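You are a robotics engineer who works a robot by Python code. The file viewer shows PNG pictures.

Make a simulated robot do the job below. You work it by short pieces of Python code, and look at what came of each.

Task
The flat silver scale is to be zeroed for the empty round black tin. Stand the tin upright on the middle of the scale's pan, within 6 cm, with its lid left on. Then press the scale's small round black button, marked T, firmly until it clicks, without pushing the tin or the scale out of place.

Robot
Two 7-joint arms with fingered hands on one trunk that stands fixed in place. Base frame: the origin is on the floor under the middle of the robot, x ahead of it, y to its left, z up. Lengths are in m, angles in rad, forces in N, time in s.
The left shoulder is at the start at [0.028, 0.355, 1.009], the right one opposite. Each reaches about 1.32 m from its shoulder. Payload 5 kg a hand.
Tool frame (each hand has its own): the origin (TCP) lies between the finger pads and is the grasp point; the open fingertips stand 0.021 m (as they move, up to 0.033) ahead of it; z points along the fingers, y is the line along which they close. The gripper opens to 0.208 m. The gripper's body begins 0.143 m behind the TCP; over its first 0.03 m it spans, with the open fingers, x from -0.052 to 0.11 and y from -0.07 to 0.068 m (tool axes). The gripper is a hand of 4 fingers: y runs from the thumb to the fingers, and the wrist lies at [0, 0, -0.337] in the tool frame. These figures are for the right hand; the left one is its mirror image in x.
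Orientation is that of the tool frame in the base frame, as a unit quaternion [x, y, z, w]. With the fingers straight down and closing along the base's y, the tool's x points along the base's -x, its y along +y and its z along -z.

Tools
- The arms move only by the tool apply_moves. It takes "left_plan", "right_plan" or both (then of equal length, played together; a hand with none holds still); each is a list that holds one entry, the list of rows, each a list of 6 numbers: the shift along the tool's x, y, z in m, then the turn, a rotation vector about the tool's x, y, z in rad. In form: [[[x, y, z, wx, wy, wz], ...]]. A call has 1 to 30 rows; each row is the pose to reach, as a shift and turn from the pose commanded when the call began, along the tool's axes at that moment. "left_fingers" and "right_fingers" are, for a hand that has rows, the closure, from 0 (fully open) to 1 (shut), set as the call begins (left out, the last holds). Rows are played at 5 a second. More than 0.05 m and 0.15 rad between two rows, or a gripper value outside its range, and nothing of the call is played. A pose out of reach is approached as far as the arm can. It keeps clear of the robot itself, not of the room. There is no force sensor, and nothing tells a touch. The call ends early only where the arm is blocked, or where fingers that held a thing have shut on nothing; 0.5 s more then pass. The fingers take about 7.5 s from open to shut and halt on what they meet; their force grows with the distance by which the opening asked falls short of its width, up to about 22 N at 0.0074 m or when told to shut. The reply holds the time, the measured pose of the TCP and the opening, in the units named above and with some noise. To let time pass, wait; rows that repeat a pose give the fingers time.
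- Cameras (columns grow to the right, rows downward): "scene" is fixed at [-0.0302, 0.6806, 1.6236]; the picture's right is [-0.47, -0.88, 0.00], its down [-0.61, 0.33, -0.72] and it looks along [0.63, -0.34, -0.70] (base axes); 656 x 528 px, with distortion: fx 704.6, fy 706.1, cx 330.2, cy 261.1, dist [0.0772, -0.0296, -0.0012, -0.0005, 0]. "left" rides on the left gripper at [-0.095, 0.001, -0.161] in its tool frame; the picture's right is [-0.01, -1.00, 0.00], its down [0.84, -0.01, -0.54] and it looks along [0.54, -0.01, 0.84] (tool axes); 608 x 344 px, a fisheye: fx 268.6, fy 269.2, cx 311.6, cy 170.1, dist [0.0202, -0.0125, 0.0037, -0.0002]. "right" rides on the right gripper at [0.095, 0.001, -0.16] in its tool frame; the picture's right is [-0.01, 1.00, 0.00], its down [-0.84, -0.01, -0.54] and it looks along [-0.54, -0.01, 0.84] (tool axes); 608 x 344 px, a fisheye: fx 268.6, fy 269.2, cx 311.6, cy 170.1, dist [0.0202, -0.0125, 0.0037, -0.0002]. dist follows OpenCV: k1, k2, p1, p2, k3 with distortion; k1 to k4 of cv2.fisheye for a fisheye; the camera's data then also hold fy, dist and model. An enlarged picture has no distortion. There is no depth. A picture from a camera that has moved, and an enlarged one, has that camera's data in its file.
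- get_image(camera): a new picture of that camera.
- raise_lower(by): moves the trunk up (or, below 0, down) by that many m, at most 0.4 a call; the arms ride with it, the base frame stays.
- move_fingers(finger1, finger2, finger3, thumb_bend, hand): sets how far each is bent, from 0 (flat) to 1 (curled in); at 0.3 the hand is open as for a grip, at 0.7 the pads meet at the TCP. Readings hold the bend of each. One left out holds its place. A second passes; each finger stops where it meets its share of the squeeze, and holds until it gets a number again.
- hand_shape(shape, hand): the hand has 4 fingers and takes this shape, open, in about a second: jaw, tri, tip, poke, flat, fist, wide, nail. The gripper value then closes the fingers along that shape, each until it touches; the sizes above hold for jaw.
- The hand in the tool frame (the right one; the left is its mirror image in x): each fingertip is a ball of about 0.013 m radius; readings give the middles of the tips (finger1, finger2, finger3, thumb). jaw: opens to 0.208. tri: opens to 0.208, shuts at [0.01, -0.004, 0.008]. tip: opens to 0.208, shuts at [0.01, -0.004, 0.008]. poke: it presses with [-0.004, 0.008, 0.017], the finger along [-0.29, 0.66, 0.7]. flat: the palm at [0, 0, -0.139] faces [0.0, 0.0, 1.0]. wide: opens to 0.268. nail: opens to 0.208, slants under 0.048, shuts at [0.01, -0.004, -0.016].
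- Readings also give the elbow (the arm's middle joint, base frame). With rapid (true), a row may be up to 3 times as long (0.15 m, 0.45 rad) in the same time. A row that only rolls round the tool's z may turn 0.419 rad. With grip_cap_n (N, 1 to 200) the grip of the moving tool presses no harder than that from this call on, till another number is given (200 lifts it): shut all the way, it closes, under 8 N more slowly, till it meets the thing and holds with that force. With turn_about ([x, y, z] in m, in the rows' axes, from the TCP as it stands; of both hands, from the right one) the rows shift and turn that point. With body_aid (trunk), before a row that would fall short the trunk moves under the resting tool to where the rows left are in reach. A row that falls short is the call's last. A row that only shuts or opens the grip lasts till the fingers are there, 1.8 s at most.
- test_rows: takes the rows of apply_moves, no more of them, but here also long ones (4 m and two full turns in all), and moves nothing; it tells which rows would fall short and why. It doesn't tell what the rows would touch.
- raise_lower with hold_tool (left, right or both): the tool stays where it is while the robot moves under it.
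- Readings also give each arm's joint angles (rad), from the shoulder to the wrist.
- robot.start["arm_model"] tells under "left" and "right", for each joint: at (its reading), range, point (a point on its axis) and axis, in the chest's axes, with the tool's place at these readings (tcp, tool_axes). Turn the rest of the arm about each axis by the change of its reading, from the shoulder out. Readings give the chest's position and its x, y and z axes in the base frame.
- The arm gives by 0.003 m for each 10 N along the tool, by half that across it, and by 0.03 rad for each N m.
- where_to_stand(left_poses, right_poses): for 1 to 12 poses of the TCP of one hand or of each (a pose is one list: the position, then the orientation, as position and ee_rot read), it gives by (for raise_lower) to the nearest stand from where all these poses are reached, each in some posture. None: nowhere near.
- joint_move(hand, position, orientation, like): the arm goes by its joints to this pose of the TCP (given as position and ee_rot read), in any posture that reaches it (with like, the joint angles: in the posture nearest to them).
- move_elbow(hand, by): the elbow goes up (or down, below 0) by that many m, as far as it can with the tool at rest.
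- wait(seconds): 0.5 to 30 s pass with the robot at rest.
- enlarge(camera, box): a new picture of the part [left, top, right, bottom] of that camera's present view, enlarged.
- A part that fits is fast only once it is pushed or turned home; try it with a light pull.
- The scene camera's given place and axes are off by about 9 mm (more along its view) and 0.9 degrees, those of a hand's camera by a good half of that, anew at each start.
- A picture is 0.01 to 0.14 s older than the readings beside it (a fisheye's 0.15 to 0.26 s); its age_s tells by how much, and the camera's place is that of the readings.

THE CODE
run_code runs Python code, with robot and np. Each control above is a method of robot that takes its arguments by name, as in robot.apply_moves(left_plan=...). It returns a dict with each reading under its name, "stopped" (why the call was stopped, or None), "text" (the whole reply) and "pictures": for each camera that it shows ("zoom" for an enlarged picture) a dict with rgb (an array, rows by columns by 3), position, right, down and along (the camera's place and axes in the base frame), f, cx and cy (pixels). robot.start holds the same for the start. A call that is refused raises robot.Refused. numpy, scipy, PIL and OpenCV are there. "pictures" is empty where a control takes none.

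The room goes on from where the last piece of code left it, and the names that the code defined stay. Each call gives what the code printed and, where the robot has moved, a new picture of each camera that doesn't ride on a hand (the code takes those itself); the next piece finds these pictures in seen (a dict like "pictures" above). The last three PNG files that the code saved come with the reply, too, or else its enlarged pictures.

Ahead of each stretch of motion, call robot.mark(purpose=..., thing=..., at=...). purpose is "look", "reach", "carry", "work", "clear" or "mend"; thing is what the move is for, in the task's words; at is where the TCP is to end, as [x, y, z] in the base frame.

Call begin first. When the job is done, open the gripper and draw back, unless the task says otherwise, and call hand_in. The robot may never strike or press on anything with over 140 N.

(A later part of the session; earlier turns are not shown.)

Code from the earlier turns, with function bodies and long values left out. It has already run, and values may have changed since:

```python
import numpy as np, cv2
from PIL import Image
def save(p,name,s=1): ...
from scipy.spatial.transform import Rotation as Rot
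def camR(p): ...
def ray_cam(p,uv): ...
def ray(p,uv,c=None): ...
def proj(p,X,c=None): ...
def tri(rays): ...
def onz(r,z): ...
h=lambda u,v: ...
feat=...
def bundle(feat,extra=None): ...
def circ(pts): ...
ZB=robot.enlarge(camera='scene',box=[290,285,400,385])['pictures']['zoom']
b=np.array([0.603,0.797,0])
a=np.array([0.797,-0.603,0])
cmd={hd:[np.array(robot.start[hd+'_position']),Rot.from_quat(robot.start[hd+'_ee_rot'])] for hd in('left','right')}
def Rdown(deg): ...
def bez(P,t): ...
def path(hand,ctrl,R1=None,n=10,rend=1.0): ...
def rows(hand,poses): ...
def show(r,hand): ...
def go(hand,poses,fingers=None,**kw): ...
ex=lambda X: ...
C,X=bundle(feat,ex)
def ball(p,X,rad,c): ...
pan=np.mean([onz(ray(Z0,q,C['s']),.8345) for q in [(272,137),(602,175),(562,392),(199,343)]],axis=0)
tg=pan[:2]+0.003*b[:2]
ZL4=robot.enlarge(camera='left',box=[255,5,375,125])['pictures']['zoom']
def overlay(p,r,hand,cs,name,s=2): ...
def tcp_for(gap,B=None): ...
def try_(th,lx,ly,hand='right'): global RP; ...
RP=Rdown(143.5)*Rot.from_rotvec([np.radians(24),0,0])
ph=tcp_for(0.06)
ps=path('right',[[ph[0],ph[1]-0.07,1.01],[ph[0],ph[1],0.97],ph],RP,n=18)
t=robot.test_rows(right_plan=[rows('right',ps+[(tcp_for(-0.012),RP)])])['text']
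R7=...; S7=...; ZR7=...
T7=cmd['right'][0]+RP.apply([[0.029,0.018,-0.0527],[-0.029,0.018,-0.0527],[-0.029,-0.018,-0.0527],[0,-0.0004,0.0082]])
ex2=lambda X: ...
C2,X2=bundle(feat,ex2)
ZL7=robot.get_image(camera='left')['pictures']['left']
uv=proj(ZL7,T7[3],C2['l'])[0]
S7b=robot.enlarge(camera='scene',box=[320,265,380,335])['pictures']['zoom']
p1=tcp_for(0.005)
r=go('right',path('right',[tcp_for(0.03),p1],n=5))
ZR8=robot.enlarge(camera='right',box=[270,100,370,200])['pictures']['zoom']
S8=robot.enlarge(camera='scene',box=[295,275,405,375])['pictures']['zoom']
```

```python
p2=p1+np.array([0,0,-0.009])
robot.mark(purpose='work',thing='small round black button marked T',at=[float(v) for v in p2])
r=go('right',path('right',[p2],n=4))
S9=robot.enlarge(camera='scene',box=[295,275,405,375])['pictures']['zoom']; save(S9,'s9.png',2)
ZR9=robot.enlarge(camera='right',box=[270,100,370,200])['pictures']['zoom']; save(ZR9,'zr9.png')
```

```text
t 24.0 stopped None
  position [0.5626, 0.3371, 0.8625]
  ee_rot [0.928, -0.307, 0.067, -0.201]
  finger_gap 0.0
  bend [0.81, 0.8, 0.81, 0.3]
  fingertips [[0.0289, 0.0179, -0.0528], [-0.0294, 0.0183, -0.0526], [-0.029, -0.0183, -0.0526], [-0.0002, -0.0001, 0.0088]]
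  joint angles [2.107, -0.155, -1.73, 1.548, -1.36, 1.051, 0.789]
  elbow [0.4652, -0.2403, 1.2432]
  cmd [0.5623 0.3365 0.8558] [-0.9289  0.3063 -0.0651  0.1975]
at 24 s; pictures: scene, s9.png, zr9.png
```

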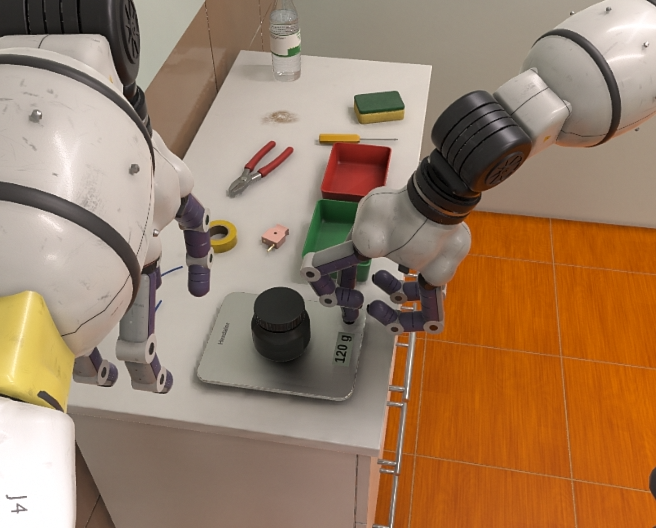

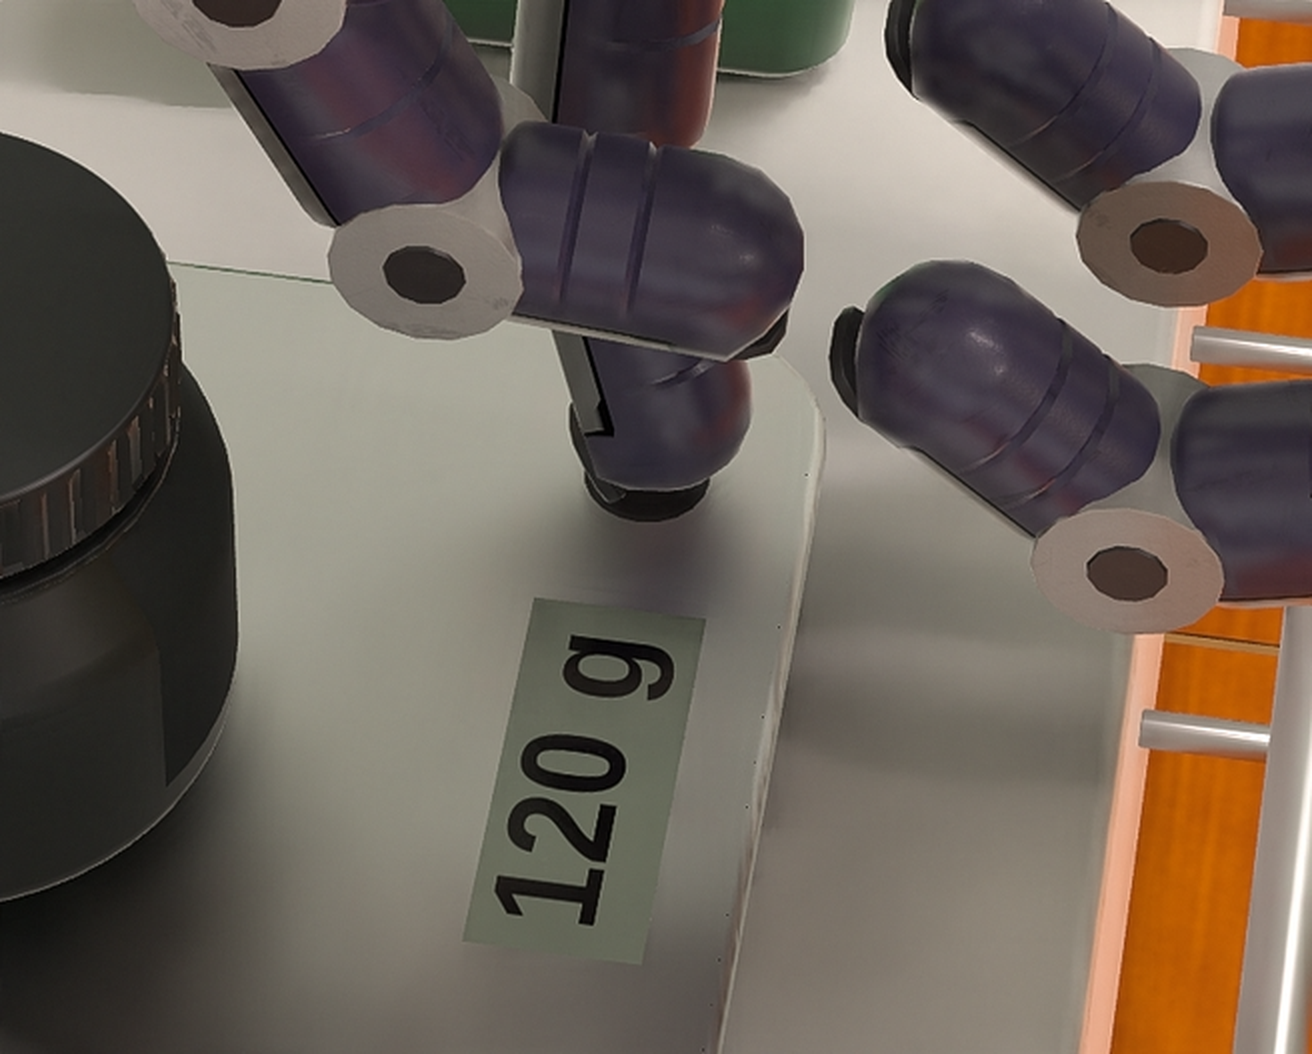

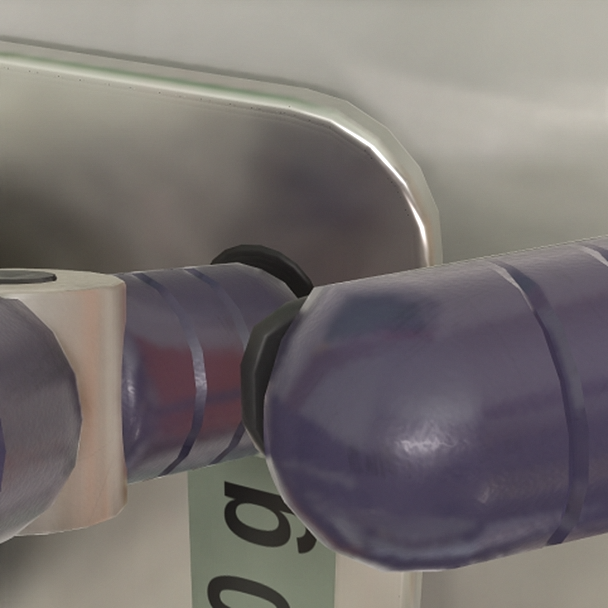

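```python
def gam(im,g=0.45): return (255*(im/255.)**g).astype(np.uint8)
ZR10=robot.enlarge(camera='right',box=[270,100,370,200])['pictures']['zoom']
S10=robot.enlarge(camera='scene',box=[295,275,405,375])['pictures']['zoom']
print(ZR8['position'],ZR9['position'],ZR10['position'])
up=lambda im,s:cv2.resize(im,None,fx=s,fy=s,interpolation=cv2.INTER_CUBIC)
Image.fromarray(np.vstack([up(gam(z['rgb'][200:310,190:360]),6) for z in(ZR8,ZR10)])).save('c1.png')
Image.fromarray(np.hstack([up(gam(z['rgb'][190:290,275:375]),6) for z in(S8,S10)])).save('c2.png')
save(S10,'s10.png')
```

```text
[0.5995 0.227  1.011 ] [0.5981 0.2267 1.008 ] [0.5981 0.2267 1.008 ]
at 24 s; pictures: c1.png, c2.png, s10.png
```

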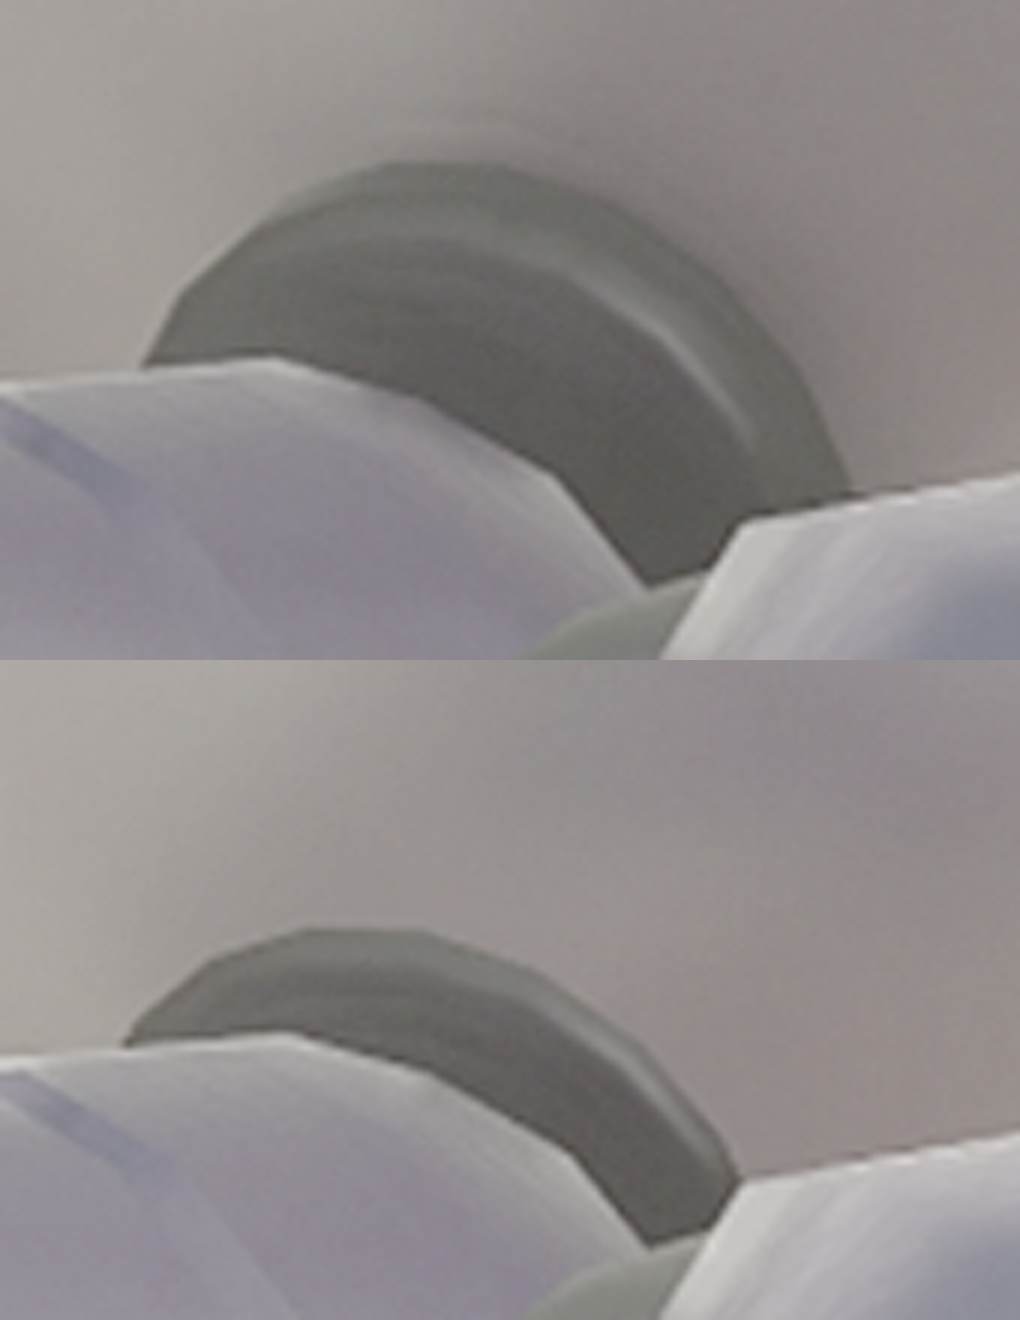

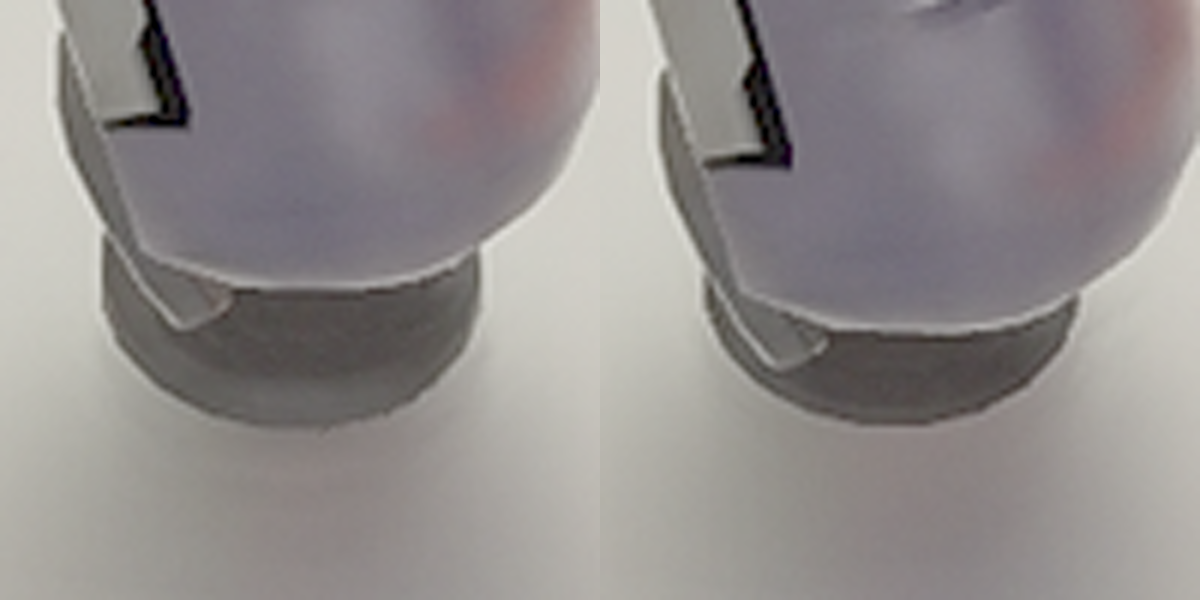

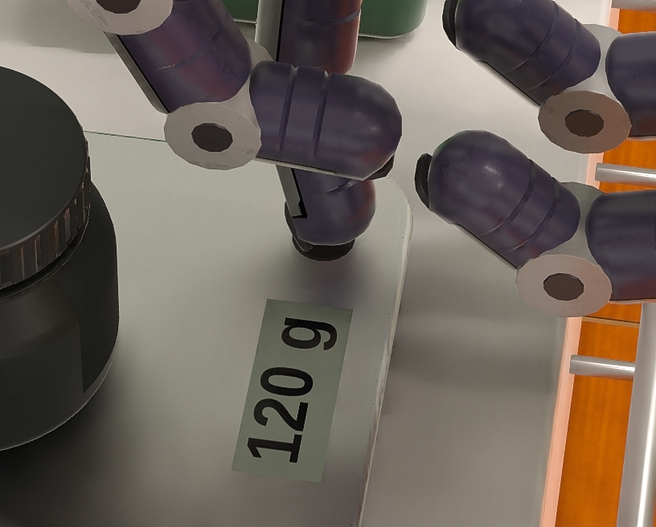

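```python
p3=p1+np.array([0,0,0.12])-0.08*b
ps=path('right',[p1+np.array([0,0,0.04]),p1+np.array([0,0,0.09]),p3],n=8)
t=robot.test_rows(right_plan=[rows('right',ps)])['text']; print(t)
if t.startswith('every row'):
    robot.mark(purpose='clear',thing='small round black button marked T',at=[float(v) for v in p3])
    r=go('right',ps)
S11=robot.enlarge(camera='scene',box=[190,260,390,420])['pictures']['zoom']; save(S11,'s11.png')
```

```text
every row is in reach
right fingertips at the last pose, as now bent (base frame): [[0.515, 0.225, 1.026], [0.469, 0.26, 1.026], [0.488, 0.286, 1.04], [0.516, 0.276, 0.977]]
t 26.1 stopped None
  position [0.5144, 0.2709, 0.984]
  ee_rot [0.928, -0.307, 0.066, -0.2]
  finger_gap 0.0
  bend [0.81, 0.8, 0.81, 0.3]
  fingertips [[0.0289, 0.0179, -0.0528], [-0.0294, 0.0183, -0.0526], [-0.029, -0.0183, -0.0526], [-0.0001, -0.0002, 0.0091]]
  joint angles [2.239, -0.016, -1.597, 1.669, -1.236, 1.171, 0.789]
  elbow [0.439, -0.3092, 1.3101]
  cmd [0.5141 0.2727 0.9848] [-0.9289  0.3063 -0.0651  0.1975]
at 26 s; pictures: scene, s11.png
```

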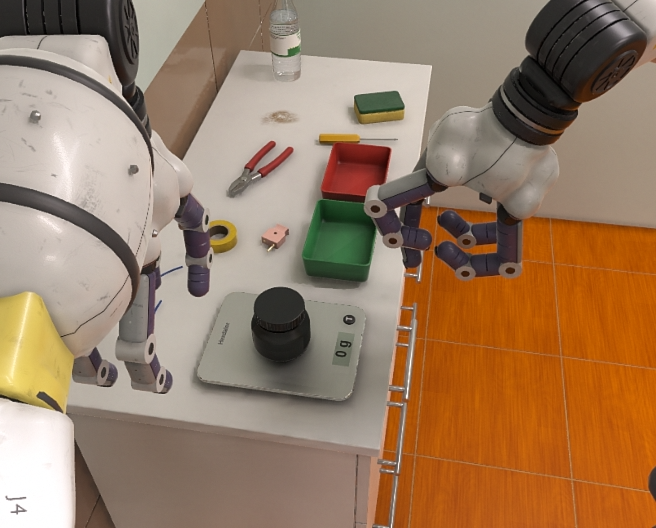

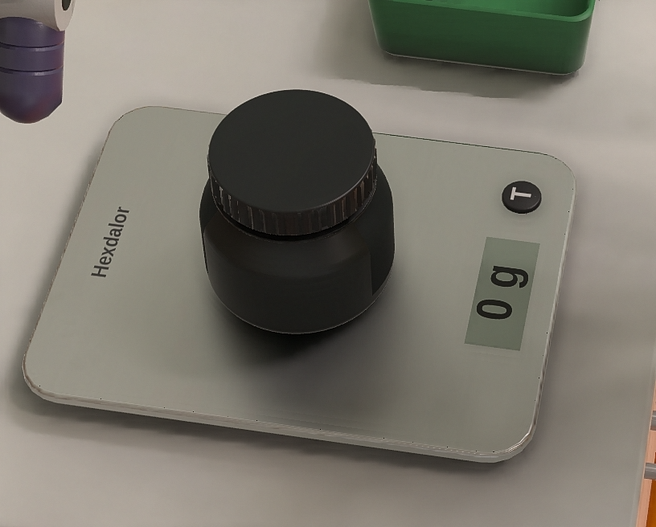

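```python
robot.mark(purpose='clear',thing='small round black button marked T',at=[float(v) for v in p3])
r=robot.hand_shape(shape='jaw',hand='right'); show(r,'right')
S12=robot.enlarge(camera='scene',box=[190,260,390,420])['pictures']['zoom']; save(S12,'s12.png')
lidc=onz(ray(S12,(291,147),C['s']),0.8345+0.075)
print('tin',lidc,'pan',pan,'offset',np.linalg.norm(lidc[:2]-pan[:2]))
print('button now',onz(ray(S12,(521,194),C['s']),.837),'start',onz(ray(ZB,h(698,357),C['s']),.837))
```

```text
t 27.0 stopped None
  position [0.5142, 0.2712, 0.984]
  ee_rot [0.929, -0.307, 0.067, -0.198]
  finger_gap 0.194
  bend [0.31, 0.31, 0.31, 0.33]
  fingertips [[0.0293, 0.1139, 0.0093], [-0.0289, 0.1141, 0.0083], [-0.0287, -0.1141, 0.009], [0.0281, -0.1112, 0.0114]]
  joint angles [2.239, -0.017, -1.595, 1.665, -1.232, 1.175, 0.785]
  elbow [0.4377, -0.3076, 1.3137]
tin [0.5818 0.4456 0.9095] pan [0.5764 0.4428 0.8345] offset 0.006081639946111141
button now [0.5697 0.3416 0.837 ] start [0.5694 0.3417 0.837 ]
at 27 s; pictures: scene, s12.png
```

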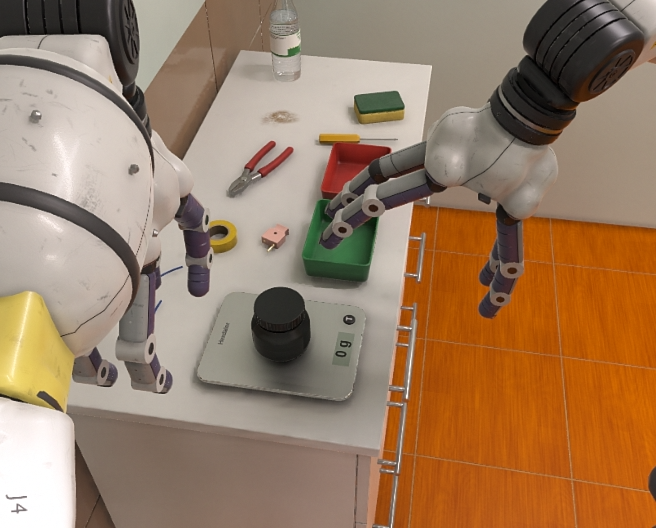

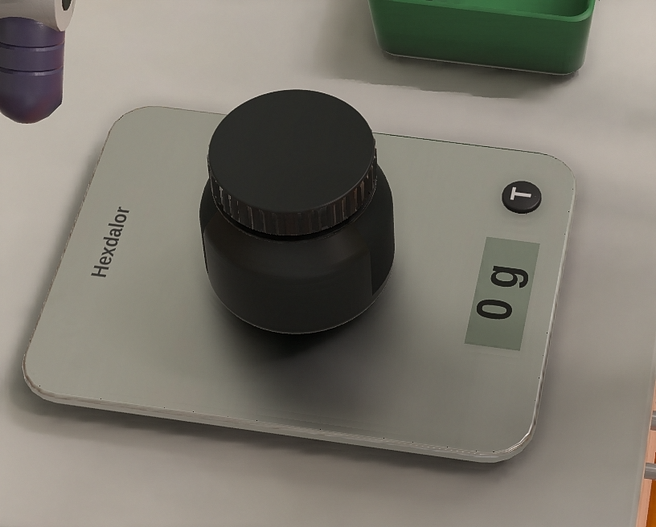

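Request:
hand_in()

```text
Handed in.
```

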